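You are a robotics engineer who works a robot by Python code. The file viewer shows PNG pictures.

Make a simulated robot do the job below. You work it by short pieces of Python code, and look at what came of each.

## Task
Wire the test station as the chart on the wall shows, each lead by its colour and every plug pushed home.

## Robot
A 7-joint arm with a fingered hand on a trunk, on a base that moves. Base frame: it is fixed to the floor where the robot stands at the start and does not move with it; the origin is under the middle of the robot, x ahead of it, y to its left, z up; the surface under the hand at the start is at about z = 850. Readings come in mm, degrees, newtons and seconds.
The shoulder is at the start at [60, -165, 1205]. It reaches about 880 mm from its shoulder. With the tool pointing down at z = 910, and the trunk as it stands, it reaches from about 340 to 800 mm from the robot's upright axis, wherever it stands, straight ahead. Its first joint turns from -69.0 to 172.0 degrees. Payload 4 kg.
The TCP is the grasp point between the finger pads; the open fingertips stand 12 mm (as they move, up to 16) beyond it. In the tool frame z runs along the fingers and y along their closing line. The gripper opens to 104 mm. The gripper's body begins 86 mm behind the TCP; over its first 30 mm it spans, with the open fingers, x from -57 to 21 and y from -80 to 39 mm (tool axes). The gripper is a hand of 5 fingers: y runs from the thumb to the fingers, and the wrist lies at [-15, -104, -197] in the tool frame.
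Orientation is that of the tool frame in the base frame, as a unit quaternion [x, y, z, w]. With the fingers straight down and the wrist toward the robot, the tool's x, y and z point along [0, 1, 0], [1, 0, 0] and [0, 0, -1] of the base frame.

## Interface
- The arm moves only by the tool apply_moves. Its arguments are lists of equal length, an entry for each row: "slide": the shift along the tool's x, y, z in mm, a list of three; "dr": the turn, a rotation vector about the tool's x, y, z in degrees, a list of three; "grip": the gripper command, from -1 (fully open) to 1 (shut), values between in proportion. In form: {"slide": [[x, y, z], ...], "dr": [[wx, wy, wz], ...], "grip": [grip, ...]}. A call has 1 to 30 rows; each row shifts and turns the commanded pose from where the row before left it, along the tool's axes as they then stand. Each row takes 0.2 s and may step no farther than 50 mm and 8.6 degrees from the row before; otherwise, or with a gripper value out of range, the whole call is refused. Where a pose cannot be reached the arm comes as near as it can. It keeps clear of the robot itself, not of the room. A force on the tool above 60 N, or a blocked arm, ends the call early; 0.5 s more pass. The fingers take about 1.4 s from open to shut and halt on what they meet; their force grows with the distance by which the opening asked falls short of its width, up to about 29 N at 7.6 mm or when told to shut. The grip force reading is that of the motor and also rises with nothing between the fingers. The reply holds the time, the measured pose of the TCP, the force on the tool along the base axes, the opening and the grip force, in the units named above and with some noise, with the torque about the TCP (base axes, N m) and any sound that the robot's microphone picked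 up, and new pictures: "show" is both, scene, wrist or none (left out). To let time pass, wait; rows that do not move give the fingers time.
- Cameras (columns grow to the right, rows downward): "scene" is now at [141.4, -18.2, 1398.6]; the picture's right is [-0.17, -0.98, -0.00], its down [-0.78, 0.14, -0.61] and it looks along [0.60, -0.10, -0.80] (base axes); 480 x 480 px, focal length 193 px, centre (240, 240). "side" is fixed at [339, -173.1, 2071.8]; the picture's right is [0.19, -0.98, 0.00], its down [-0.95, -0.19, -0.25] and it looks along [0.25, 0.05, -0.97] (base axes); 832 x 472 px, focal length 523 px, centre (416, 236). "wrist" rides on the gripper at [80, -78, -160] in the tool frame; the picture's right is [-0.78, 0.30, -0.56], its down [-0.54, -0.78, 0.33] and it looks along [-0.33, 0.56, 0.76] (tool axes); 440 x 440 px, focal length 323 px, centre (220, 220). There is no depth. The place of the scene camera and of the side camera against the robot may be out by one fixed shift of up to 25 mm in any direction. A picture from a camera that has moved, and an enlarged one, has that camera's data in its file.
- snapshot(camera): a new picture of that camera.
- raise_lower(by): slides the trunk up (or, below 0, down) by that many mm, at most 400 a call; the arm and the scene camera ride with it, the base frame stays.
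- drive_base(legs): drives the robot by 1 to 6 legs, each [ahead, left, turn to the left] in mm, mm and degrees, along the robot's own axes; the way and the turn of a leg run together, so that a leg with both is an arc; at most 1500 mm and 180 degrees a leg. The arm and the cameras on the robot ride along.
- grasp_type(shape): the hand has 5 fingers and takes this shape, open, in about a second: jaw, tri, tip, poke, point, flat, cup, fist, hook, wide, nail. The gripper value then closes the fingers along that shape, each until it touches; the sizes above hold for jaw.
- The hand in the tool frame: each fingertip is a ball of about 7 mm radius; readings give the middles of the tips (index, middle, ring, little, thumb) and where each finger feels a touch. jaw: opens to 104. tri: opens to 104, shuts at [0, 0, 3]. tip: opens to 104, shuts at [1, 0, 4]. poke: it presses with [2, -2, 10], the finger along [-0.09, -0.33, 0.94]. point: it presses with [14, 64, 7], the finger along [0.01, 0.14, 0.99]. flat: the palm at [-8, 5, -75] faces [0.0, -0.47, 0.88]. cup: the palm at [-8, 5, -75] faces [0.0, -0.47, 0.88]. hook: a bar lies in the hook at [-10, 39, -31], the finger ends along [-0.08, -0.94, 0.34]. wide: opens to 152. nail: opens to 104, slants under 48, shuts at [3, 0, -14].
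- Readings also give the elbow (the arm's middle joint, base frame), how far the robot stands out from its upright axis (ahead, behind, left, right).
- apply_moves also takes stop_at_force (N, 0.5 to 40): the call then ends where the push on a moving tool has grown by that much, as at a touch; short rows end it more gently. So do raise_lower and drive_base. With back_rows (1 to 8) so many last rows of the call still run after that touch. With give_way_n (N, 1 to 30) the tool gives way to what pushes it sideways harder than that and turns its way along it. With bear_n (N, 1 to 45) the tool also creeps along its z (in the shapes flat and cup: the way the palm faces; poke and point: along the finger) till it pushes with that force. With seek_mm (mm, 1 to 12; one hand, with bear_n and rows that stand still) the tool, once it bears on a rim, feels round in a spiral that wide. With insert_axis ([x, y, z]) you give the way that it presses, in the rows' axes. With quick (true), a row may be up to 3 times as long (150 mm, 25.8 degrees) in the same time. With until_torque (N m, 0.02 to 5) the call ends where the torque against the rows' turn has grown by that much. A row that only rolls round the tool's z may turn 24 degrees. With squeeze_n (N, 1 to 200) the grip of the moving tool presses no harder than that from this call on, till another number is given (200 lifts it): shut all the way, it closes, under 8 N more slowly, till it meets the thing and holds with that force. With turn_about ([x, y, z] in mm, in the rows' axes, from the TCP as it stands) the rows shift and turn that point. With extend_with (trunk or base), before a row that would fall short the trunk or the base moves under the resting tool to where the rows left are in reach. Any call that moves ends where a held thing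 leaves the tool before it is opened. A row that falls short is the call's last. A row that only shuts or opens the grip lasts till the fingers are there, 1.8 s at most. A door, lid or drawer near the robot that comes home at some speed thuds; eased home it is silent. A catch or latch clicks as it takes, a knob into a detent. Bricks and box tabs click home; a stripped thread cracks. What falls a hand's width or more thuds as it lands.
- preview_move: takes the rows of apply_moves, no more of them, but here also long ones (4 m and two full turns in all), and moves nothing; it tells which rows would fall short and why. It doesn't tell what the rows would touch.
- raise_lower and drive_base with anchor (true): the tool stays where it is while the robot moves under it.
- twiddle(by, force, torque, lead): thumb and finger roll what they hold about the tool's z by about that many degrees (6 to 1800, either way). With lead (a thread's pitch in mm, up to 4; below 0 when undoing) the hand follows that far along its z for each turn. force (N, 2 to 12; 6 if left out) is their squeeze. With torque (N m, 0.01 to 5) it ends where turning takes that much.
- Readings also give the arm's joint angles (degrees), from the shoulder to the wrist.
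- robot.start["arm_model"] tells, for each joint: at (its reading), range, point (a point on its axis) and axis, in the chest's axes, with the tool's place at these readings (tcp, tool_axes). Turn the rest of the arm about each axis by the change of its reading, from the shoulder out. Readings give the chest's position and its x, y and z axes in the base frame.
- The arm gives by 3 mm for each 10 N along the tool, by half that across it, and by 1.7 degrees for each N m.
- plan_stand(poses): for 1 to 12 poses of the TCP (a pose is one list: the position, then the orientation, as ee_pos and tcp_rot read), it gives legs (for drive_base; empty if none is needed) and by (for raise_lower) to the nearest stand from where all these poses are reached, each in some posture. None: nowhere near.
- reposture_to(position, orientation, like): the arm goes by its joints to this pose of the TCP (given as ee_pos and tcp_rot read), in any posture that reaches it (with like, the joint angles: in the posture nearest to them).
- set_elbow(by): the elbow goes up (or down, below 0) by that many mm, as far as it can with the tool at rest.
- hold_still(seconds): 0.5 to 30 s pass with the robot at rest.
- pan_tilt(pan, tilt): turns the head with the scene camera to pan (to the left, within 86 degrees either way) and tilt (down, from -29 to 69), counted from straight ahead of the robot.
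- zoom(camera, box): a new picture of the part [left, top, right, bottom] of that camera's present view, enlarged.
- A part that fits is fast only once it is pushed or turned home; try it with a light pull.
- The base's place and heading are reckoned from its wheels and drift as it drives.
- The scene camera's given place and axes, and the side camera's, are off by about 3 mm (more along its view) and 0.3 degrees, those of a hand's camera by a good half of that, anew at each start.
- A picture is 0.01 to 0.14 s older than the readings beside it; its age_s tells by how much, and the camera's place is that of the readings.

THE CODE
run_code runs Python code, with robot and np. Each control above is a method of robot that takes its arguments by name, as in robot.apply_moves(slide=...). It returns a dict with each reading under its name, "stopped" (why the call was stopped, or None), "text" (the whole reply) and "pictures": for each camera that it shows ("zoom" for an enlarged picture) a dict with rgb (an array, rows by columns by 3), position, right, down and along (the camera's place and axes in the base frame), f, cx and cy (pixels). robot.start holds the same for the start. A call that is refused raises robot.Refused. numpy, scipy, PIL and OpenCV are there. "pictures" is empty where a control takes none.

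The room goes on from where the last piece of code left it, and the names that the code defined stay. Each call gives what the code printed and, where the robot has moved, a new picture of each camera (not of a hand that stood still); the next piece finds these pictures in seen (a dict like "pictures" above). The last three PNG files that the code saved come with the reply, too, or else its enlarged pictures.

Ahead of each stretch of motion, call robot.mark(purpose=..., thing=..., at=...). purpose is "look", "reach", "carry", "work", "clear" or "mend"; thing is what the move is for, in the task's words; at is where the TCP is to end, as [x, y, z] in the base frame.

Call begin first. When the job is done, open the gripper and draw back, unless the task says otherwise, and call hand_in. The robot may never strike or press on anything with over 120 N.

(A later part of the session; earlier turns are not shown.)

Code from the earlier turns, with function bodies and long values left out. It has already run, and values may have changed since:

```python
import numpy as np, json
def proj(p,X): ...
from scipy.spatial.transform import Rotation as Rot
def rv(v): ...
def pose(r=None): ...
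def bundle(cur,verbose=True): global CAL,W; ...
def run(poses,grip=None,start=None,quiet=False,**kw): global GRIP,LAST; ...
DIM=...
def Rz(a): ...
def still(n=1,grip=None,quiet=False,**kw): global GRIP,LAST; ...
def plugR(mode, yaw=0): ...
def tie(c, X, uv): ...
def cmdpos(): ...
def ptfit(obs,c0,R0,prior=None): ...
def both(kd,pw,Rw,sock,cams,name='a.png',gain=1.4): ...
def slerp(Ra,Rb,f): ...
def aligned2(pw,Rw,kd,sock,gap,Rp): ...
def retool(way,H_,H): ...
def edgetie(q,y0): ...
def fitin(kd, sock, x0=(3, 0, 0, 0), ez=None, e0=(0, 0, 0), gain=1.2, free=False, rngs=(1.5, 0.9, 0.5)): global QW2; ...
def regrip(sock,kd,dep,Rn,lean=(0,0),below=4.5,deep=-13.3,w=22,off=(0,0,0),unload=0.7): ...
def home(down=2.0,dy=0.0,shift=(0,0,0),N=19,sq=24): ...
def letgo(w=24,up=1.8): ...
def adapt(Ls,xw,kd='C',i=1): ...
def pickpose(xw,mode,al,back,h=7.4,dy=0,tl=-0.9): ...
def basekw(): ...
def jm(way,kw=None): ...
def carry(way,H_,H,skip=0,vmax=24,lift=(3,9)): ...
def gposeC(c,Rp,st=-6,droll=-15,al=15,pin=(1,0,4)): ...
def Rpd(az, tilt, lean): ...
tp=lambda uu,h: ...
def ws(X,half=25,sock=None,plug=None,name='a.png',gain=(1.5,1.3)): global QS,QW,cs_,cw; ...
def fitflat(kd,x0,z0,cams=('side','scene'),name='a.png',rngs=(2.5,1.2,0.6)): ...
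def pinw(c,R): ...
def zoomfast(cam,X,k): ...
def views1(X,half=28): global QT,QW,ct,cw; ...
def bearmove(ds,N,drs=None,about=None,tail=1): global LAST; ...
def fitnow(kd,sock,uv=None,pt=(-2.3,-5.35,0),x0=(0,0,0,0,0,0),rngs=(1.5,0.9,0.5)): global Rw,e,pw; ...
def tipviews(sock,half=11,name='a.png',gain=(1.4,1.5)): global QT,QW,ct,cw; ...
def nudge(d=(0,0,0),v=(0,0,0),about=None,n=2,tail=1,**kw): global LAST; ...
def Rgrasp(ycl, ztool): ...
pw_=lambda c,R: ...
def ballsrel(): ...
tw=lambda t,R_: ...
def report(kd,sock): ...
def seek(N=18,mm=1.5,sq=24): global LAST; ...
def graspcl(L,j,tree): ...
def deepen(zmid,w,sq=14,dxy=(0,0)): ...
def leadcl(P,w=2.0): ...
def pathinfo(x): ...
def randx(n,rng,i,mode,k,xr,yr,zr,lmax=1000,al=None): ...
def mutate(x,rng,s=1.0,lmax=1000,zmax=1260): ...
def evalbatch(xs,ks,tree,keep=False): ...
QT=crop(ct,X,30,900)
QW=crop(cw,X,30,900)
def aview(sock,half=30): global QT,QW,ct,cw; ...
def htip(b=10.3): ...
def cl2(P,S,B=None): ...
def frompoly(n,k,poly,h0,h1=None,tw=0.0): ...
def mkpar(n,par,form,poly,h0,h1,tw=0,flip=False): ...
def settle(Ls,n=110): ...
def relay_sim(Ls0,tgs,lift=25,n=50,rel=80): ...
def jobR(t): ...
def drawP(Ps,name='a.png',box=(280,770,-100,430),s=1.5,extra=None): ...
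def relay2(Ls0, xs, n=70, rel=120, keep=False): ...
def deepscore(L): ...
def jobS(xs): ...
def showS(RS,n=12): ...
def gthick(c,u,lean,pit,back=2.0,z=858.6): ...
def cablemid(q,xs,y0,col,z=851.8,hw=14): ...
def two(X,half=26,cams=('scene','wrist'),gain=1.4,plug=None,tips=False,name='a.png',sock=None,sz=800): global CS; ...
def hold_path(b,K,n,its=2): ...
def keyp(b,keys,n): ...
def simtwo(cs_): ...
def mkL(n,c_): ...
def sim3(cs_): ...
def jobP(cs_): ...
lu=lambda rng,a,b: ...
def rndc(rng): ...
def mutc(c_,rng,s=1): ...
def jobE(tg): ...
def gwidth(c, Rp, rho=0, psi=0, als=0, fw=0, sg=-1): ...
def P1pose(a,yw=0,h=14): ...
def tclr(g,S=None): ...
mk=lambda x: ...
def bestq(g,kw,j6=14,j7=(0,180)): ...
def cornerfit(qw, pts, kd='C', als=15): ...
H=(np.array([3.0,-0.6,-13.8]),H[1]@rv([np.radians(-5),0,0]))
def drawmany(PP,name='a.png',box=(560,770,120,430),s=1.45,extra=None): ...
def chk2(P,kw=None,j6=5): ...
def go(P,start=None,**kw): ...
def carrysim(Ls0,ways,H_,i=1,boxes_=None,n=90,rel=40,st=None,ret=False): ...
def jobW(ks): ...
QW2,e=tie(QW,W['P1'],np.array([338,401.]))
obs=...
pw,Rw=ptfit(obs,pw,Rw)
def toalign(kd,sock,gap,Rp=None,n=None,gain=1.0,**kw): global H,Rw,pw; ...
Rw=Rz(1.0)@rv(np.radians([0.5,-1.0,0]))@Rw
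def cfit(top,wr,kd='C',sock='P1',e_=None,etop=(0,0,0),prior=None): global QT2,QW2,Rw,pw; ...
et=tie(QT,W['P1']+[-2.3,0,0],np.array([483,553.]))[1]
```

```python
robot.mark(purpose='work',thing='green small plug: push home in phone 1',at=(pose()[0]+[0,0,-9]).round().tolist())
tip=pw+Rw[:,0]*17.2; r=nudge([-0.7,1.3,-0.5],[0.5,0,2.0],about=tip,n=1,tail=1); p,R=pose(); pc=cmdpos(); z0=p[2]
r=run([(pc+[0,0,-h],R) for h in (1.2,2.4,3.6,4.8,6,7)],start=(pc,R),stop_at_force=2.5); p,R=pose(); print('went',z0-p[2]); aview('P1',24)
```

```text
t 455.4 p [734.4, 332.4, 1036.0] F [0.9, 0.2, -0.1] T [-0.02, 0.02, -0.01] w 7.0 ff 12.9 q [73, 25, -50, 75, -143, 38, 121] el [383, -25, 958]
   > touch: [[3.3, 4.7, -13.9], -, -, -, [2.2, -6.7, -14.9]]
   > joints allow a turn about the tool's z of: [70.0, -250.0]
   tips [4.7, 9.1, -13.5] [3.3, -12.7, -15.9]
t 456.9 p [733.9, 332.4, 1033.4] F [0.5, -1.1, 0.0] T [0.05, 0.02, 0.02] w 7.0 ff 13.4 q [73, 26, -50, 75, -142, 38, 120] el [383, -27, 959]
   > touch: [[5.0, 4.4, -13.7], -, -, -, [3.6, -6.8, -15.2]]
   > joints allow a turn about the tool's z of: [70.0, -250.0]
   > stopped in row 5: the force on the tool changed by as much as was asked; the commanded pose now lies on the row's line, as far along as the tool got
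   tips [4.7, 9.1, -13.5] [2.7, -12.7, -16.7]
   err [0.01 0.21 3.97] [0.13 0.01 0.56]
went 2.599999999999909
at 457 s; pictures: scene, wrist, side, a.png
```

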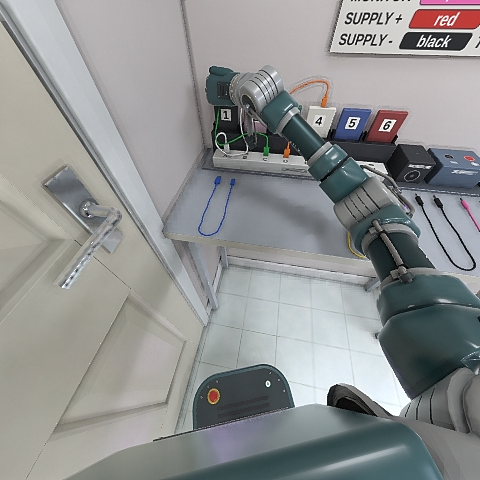

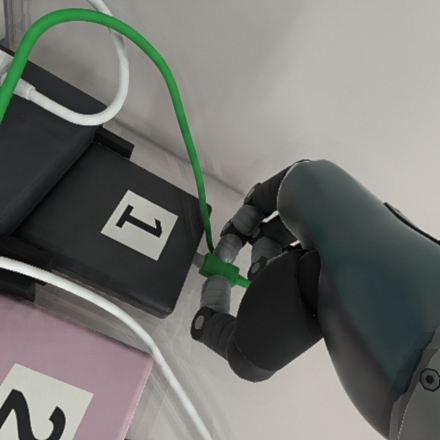

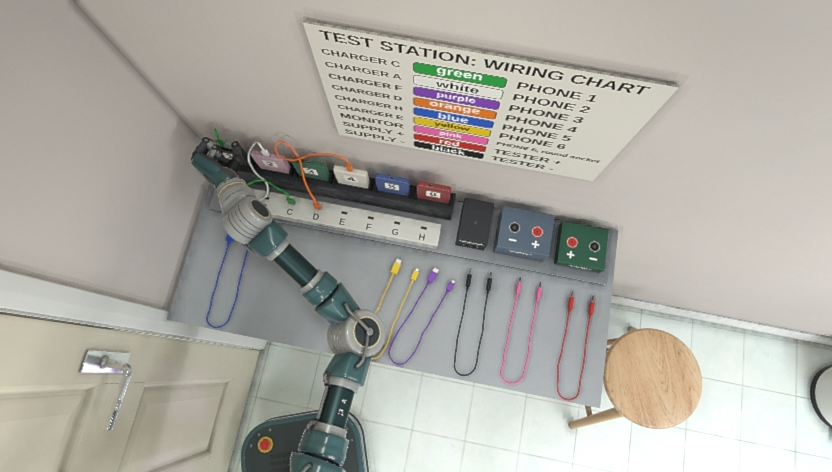

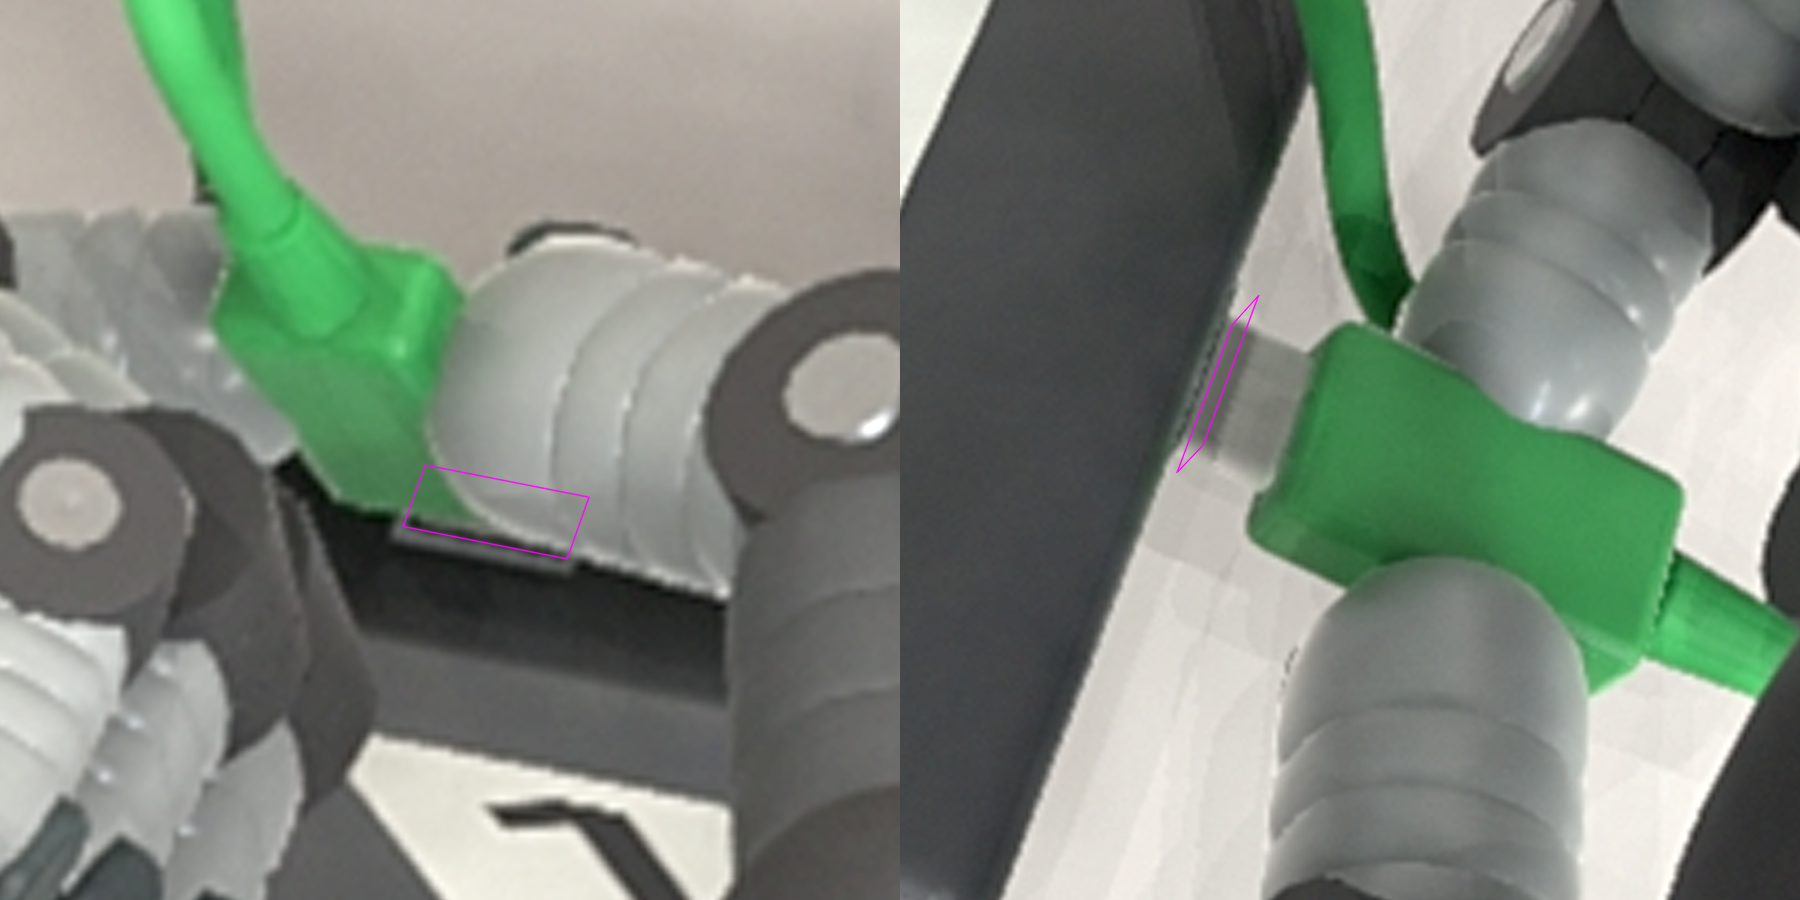

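```python
z0=pose()[0][2]; r=seek(18,1.5,24); print('went',z0-pose()[0][2]); aview('P1',24)
```

```text
t 464.0 p [734.8, 338.0, 1023.9] F [0.0, 0.3, 4.2] T [-0.05, 0.01, 0.02] w 5.6 ff 24.4 q [74, 23, -48, 72, -139, 43, 121] el [385, -12, 961]
   > mean force: [0.59, 1.15, 9.43]
   > touch: [[3.5, 5.9, -13.9], -, -, -, [-1.0, -6.0, -17.2]]
   > joints allow a turn about the tool's z of: [20.0, -110.0]
   > the tool went since the first touch: [0.8, 2.2, -6.8]
   > stopped in row 3: it sank and bears again, or is held from two sides; the commanded pose is now the measured one
   tips [4.7, 9.1, -13.5] [-2.0, -10.0, -17.0]
went 9.500000000000114
at 464 s; pictures: scene, wrist, side, a.png
```

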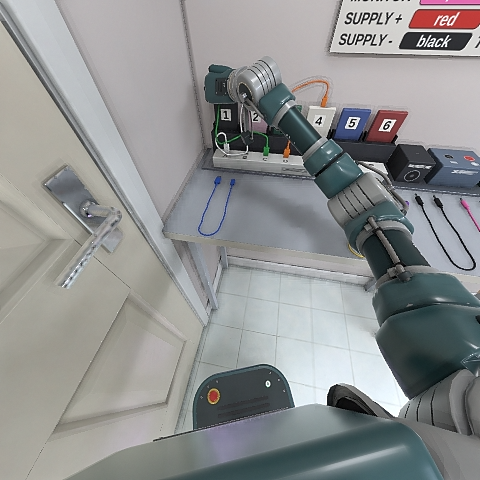

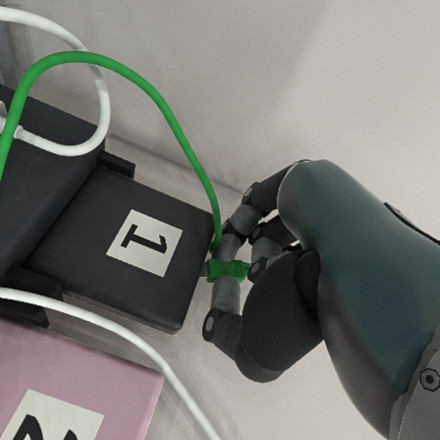

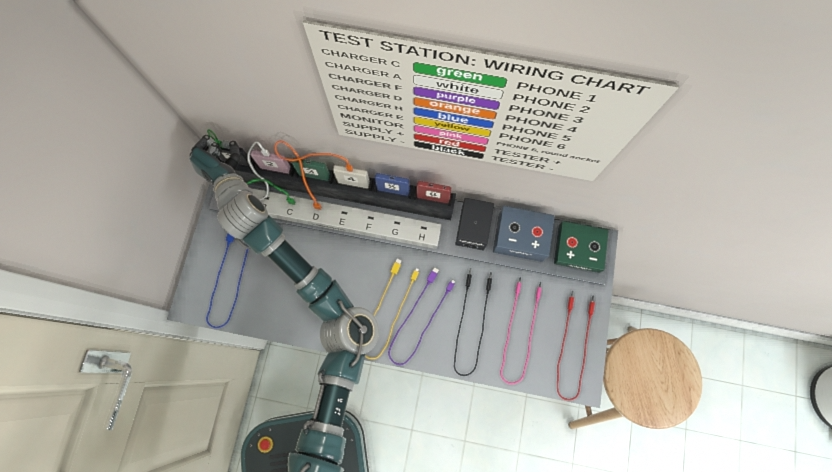

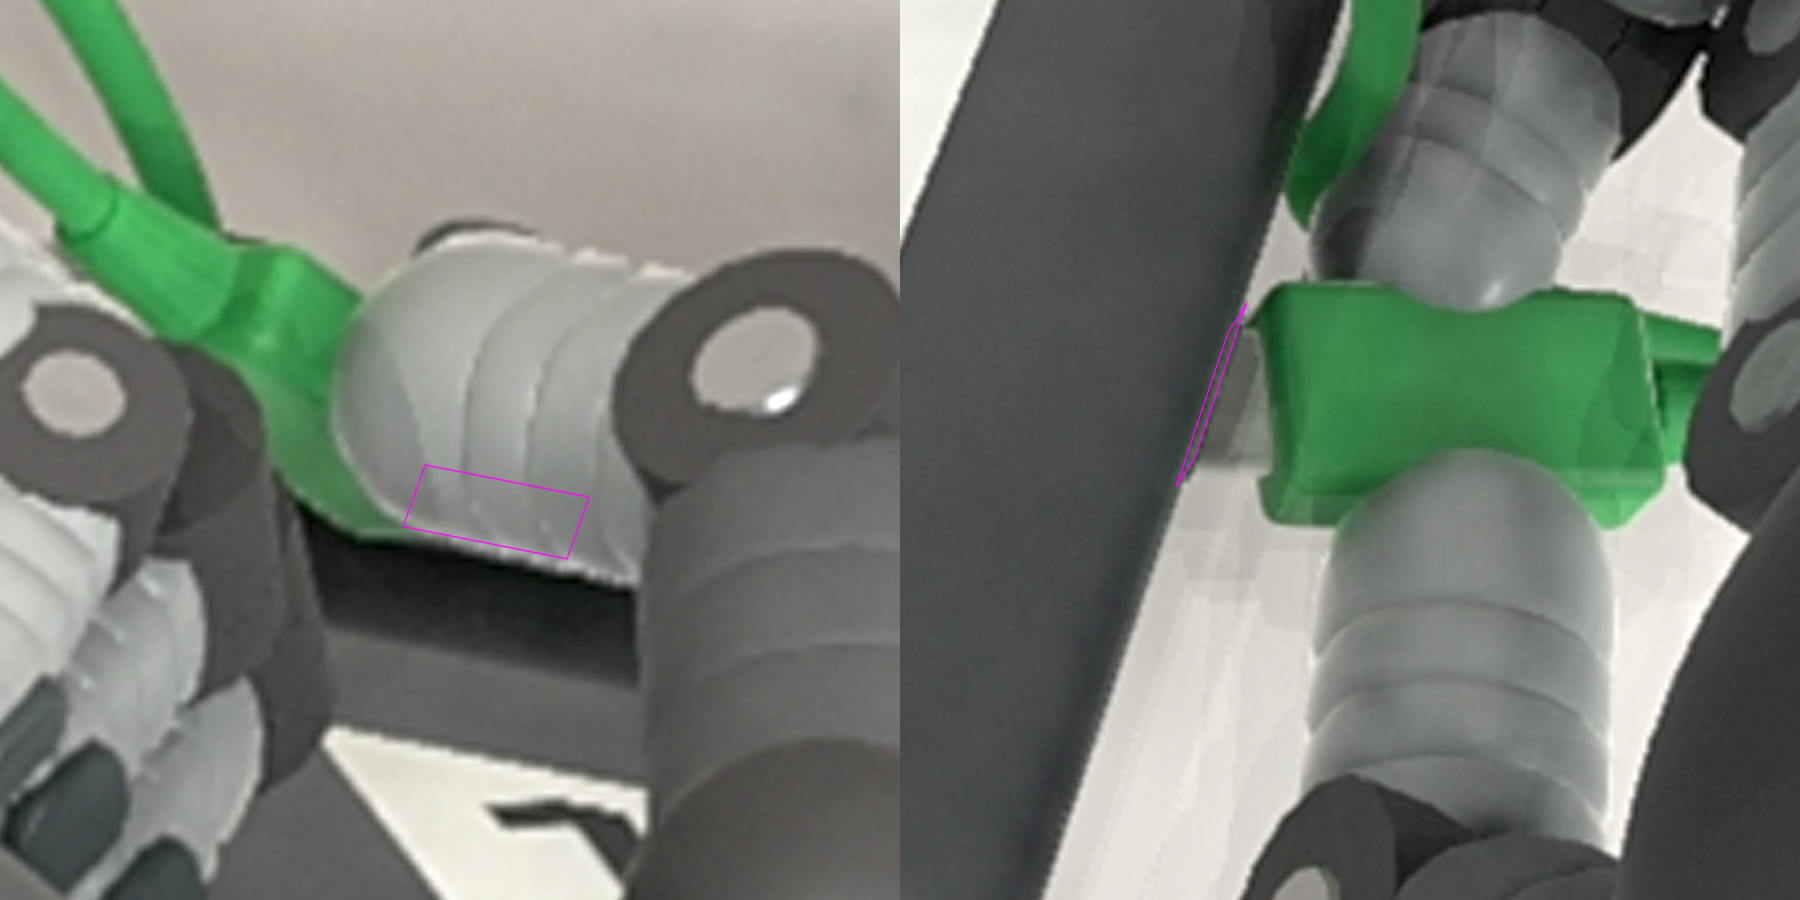

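```python
robot.mark(purpose='mend',thing='green small plug: tipped at the slot, straighten it',at=(pose()[0]+[0,-3,6]).round().tolist())
r=nudge([-0.3,-2.5,5.0],n=3,tail=2,squeeze_n=14); aview('P1',24)
```

```text
t 465.4 p [732.7, 335.6, 1034.6] F [-0.7, 0.8, 7.0] T [0.18, 0.18, 0.0] w 4.4 ff 13.9 q [74, 23, -48, 73, -139, 44, 121] el [388, -13, 962]
   > mean force: [1.45, 3.04, 3.9]
   > touch: [[9.6, 4.0, -14.3], -, -, -, [2.6, -6.5, -17.3]]
   > joints allow a turn about the tool's z of: [20.0, -110.0]
   tips [12.0, 7.3, -12.6] [-0.3, -10.8, -16.2]
at 465 s; pictures: scene, wrist, side, a.png
```

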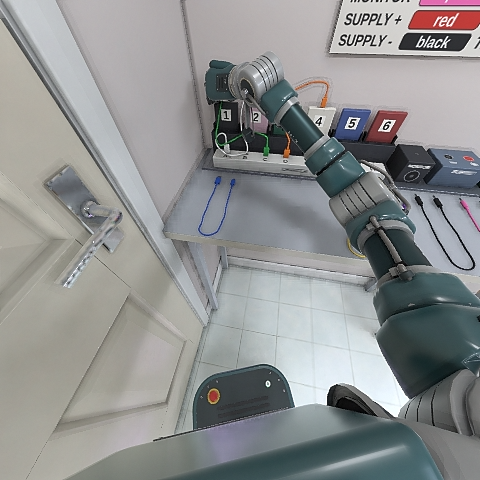

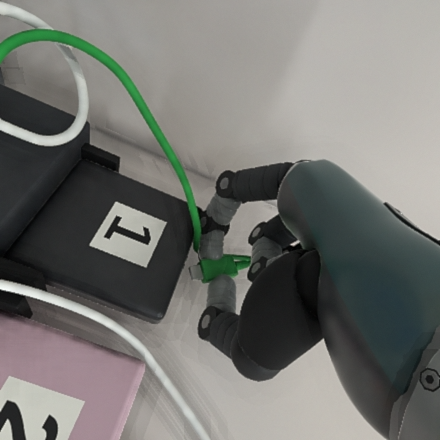

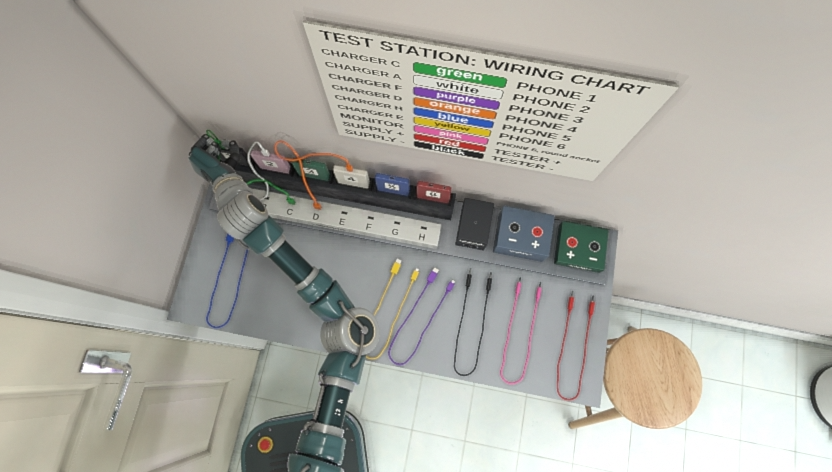

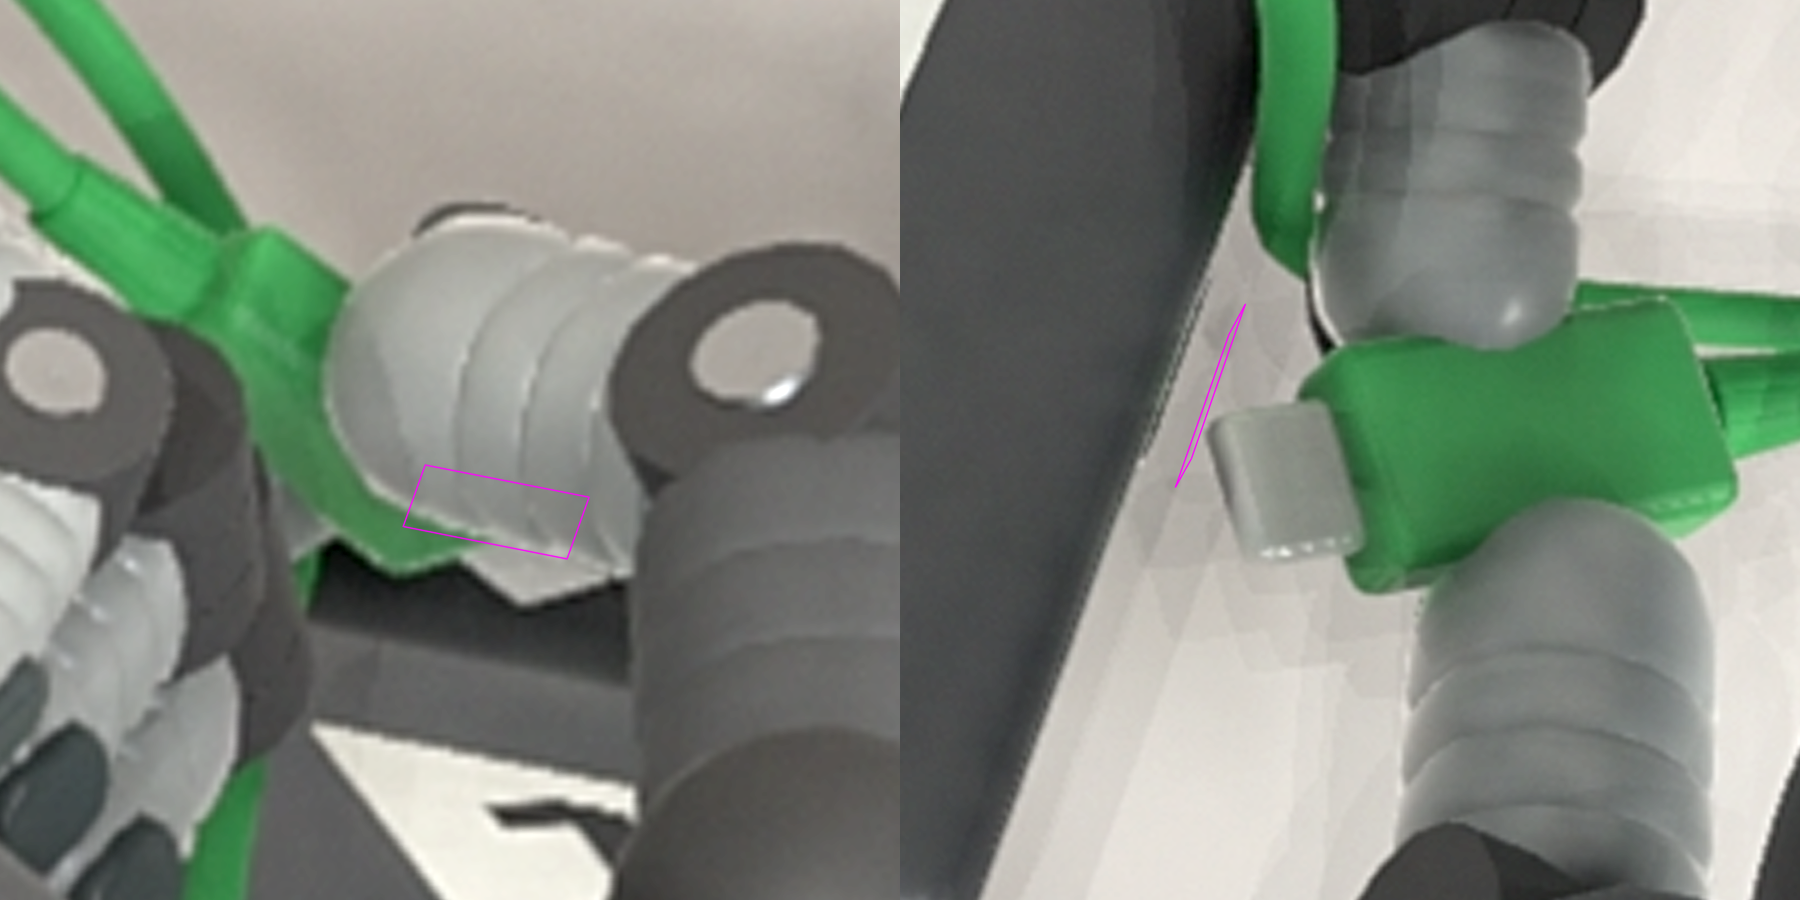

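```python
r=still(4,squeeze_n=5); aview('P1',24)
```

```text
t 466.4 p [734.8, 332.9, 1029.0] F [0.5, 0.0, 1.7] T [-0.03, 0.03, 0.01] w 4.8 ff 4.9 q [74, 24, -48, 73, -138, 44, 121] el [384, -18, 962]
   > mean force: [-0.87, -0.03, 3.82]
   > touch: [[1.7, 4.7, -12.9], -, -, -, [0.6, -6.9, -14.6]]
   > joints allow a turn about the tool's z of: [20.0, -110.0]
   tips [2.5, 9.0, -11.9] [0.4, -13.3, -15.7]
at 466 s; pictures: scene, wrist, side, a.png
```

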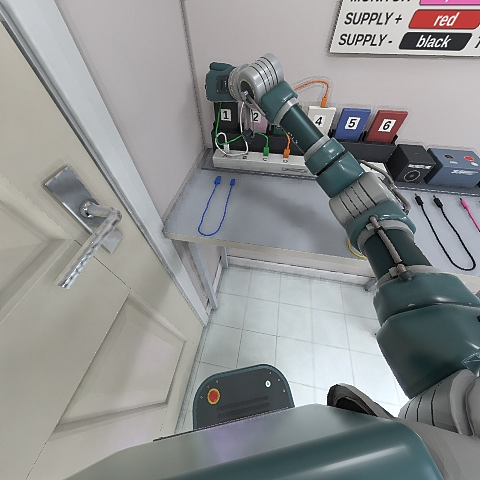

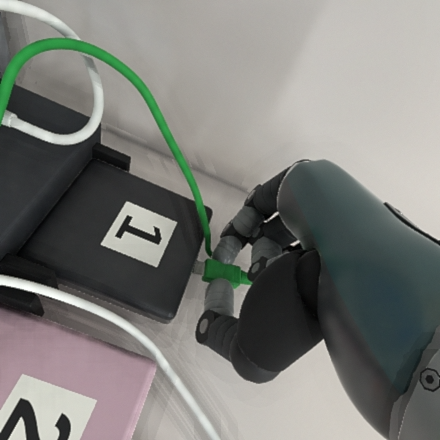

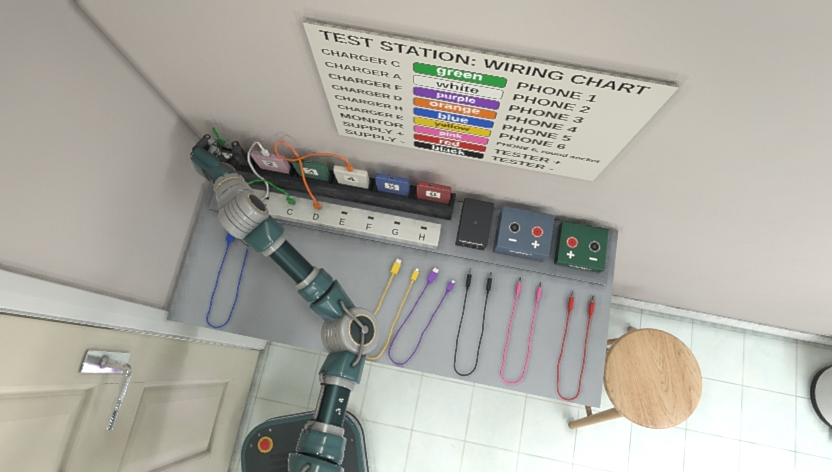

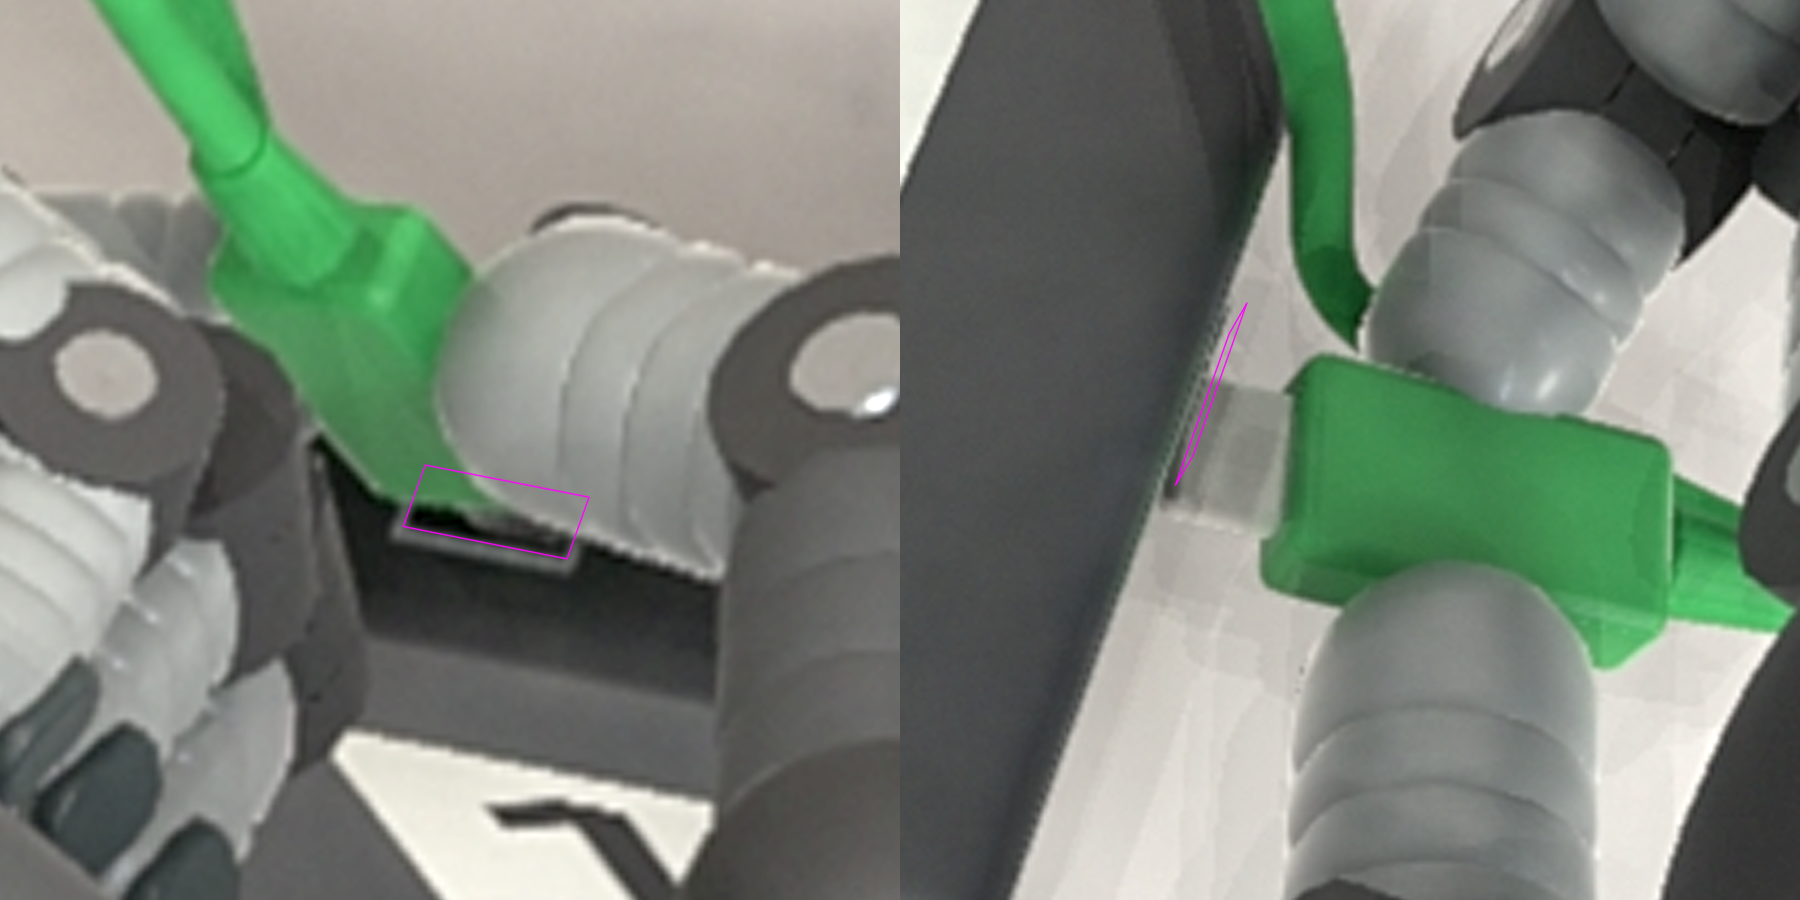

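```python
r=nudge([0,1.0,3.5],n=2,tail=2,squeeze_n=9); aview('P1',24)
```

```text
t 467.3 p [734.6, 334.7, 1029.9] F [0.8, -0.4, 0.1] T [-0.02, 0.0, -0.01] w 5.1 ff 8.9 q [75, 23, -48, 72, -138, 44, 121] el [381, -14, 965]
   > mean force: [0.02, -0.83, -0.18]
   > touch: [[3.4, 6.4, -13.5], -, -, -, [0.8, -7.0, -15.5]]
   > joints allow a turn about the tool's z of: [20.0, -110.0]
   tips [3.3, 9.5, -11.7] [-0.3, -10.8, -14.6]
at 467 s; pictures: scene, wrist, side, a.png
```

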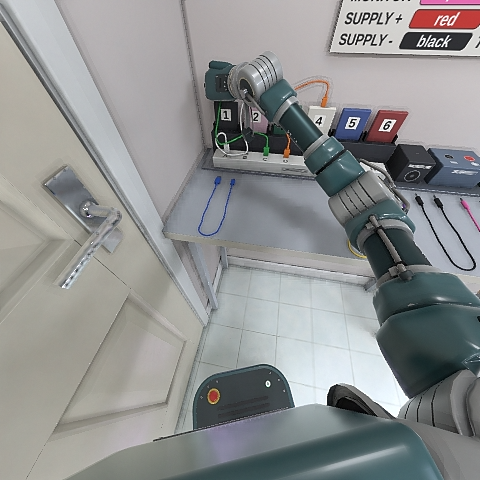

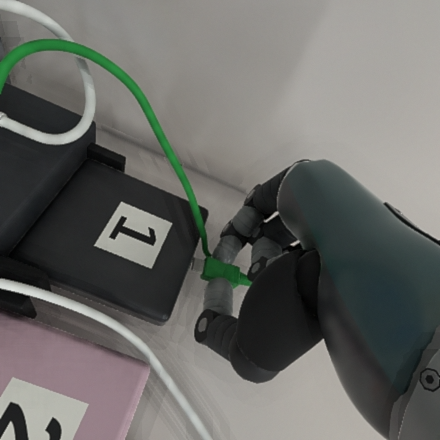

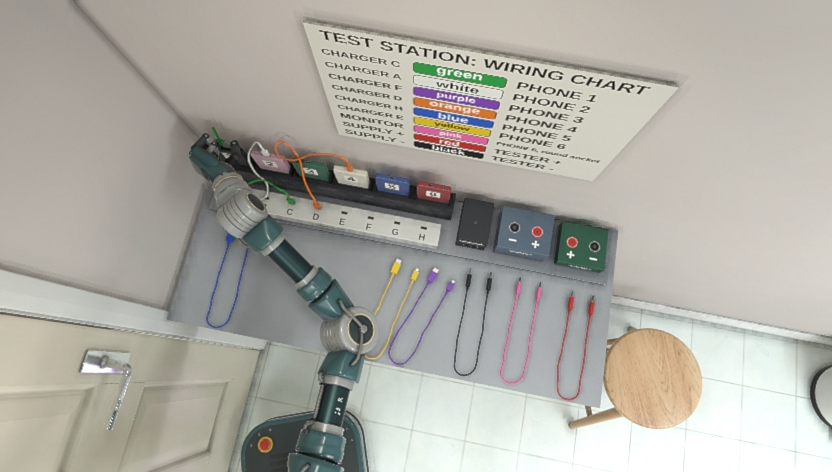

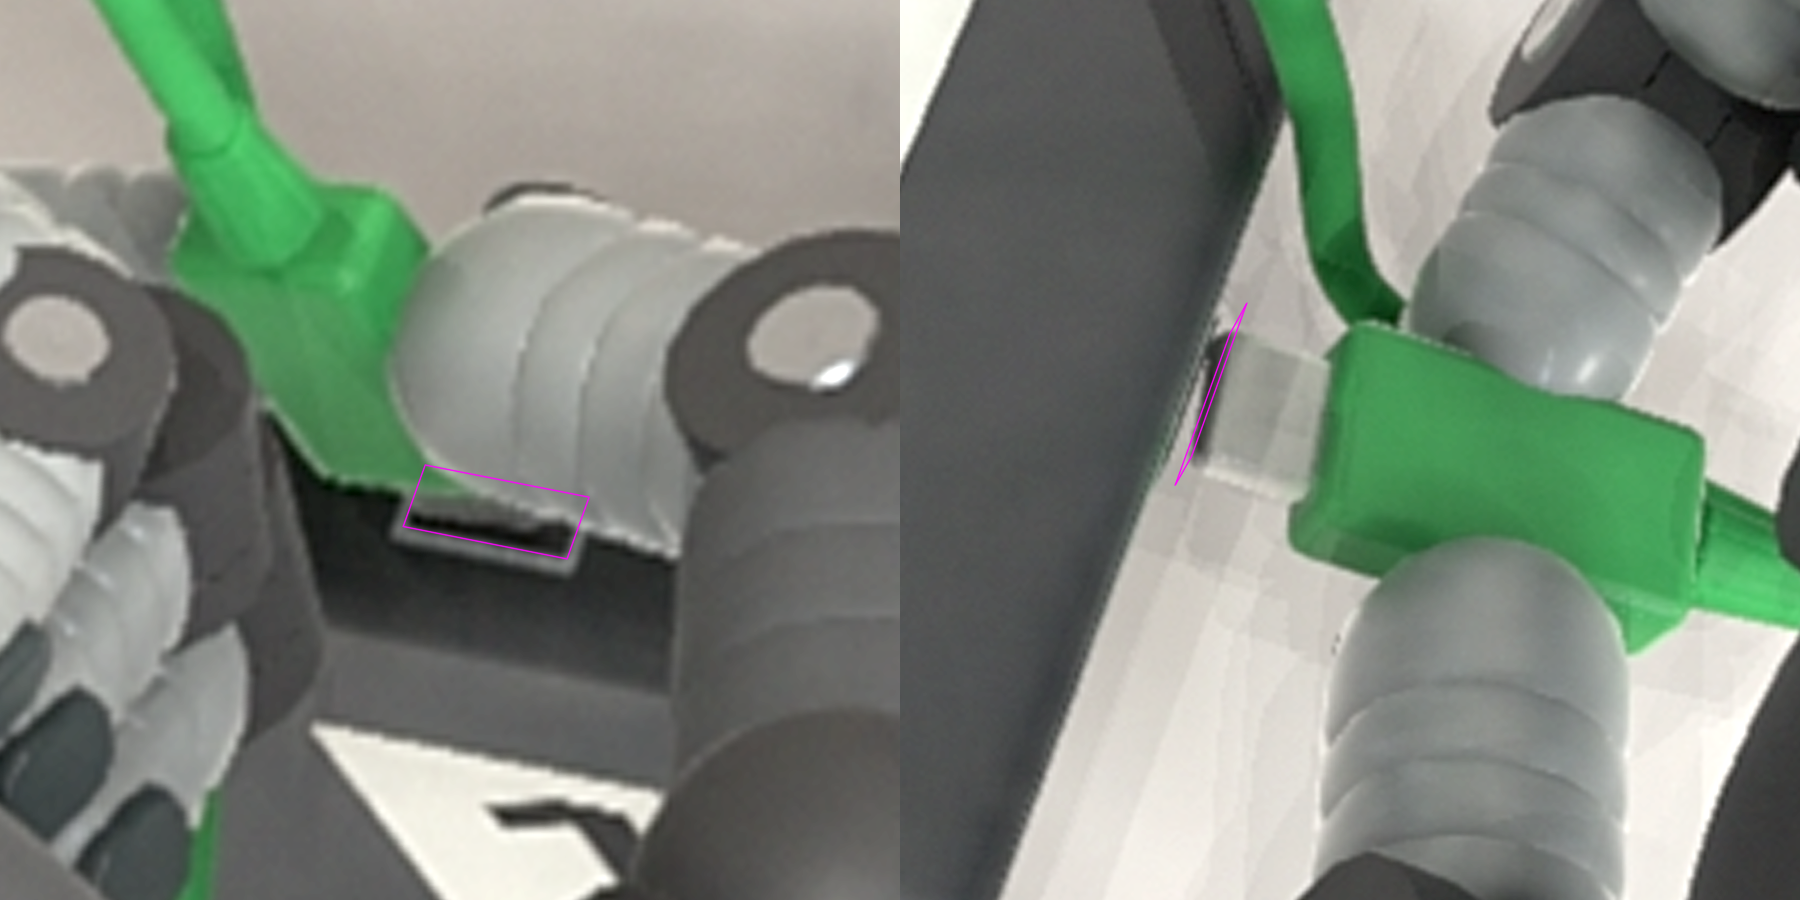

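```python
p,R=pose(); pw=p+R@H[0]
cfit(dict(rlf=(180,268),rrf=(350,286),rrb=(383,199),flf=(327,470),tlf=(410,503),trf=(540,523)),dict(flf=(460,324),rlf=(798,437),frb=(394,543),rrb=(732,650),tlf=(322,334),trb=(297,455)))
tipviews('P1',half=10)
```

```text
fit [ 1.72  0.09  2.28 -6.4   5.65  2.17] res [-3.  -1.4 -0.1  1.6  3.4 -2.5  0.6  0.5  3.4  0.3 -1.  -0.3 -0.7 -2.5  3.8 -0.6 -3.4 -0.1  1.9  1.7  2.  -2.5 -1.6  2. ]
tip-sock [0.39 0.55 0.47] tilt [-7.45  5.47 -1.05] in tool [  0.66  -0.34 -13.73]
at 467 s; pictures: a.png, b.png
```

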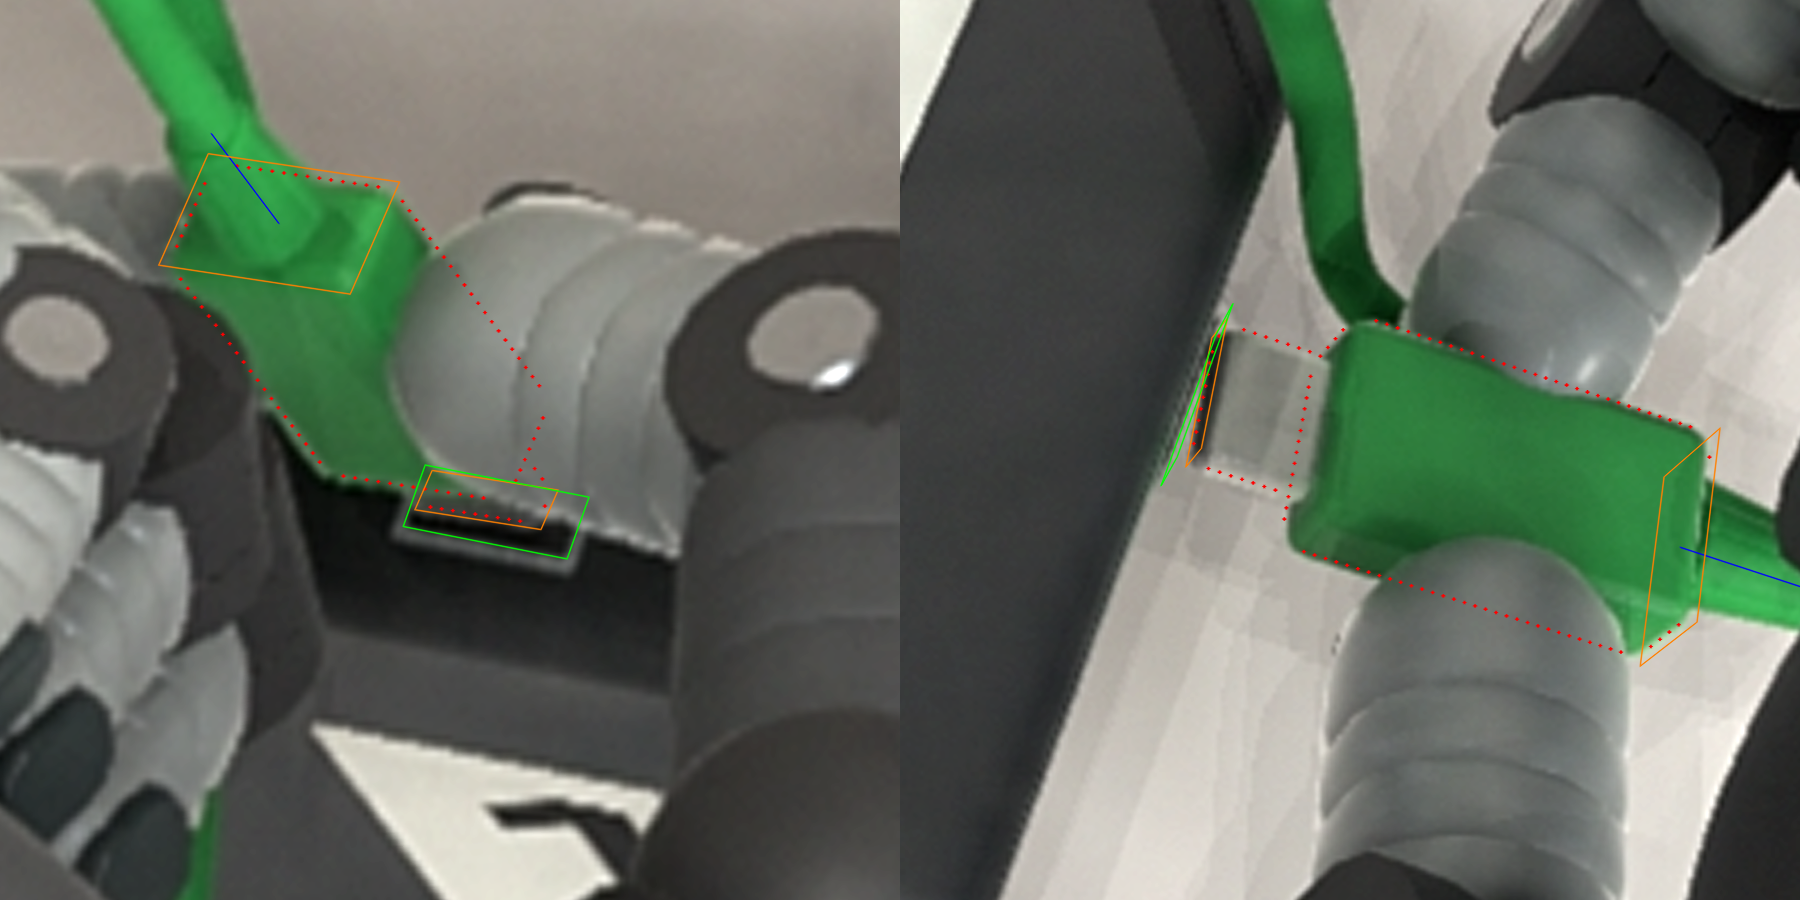

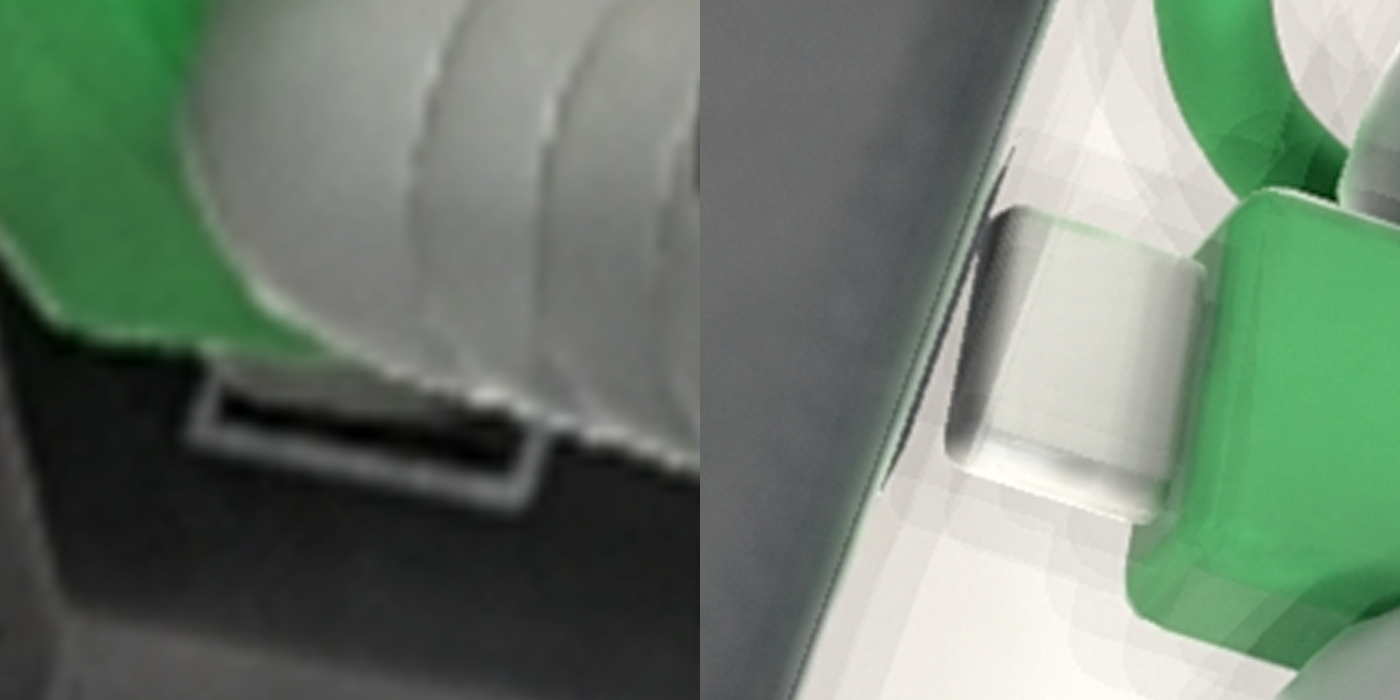

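```python
robot.mark(purpose='work',thing='green small plug: push home in phone 1',at=(pose()[0]+[0,0,-7]).round().tolist())
tip=pw+Rw[:,0]*17.2; p,R=pose(); H=(R.T@(pw-p),R.T@Rw)
r=nudge([-0.3,-0.2,0.6],[7,-4,1],about=tip,n=3,tail=1); p,R=pose(); pw,Rw=p+R@H[0],R@H[1]; report('C','P1'); aview('P1',24); tipviews('P1',half=10)
```

```text
t 468.3 p [732.9, 332.6, 1034.0] F [-0.4, 0.2, 0.6] T [0.01, 0.01, -0.03] w 5.2 ff 9.0 q [70, 24, -45, 76, -142, 36, 123] el [378, -25, 940]
   > touch: [[3.3, 5.3, -13.1], -, -, -, [1.0, -7.3, -14.5]]
   > joints allow a turn about the tool's z of: [60.0, -260.0]
   tips [3.3, 9.5, -11.7] [1.0, -11.8, -15.2]
tip-sock [-0.2  -0.02  3.15] tilt [-0.16  1.16  0.07] in tool [  0.66  -0.34 -13.73]
at 468 s; pictures: scene, wrist, side, a.png, b.png
```

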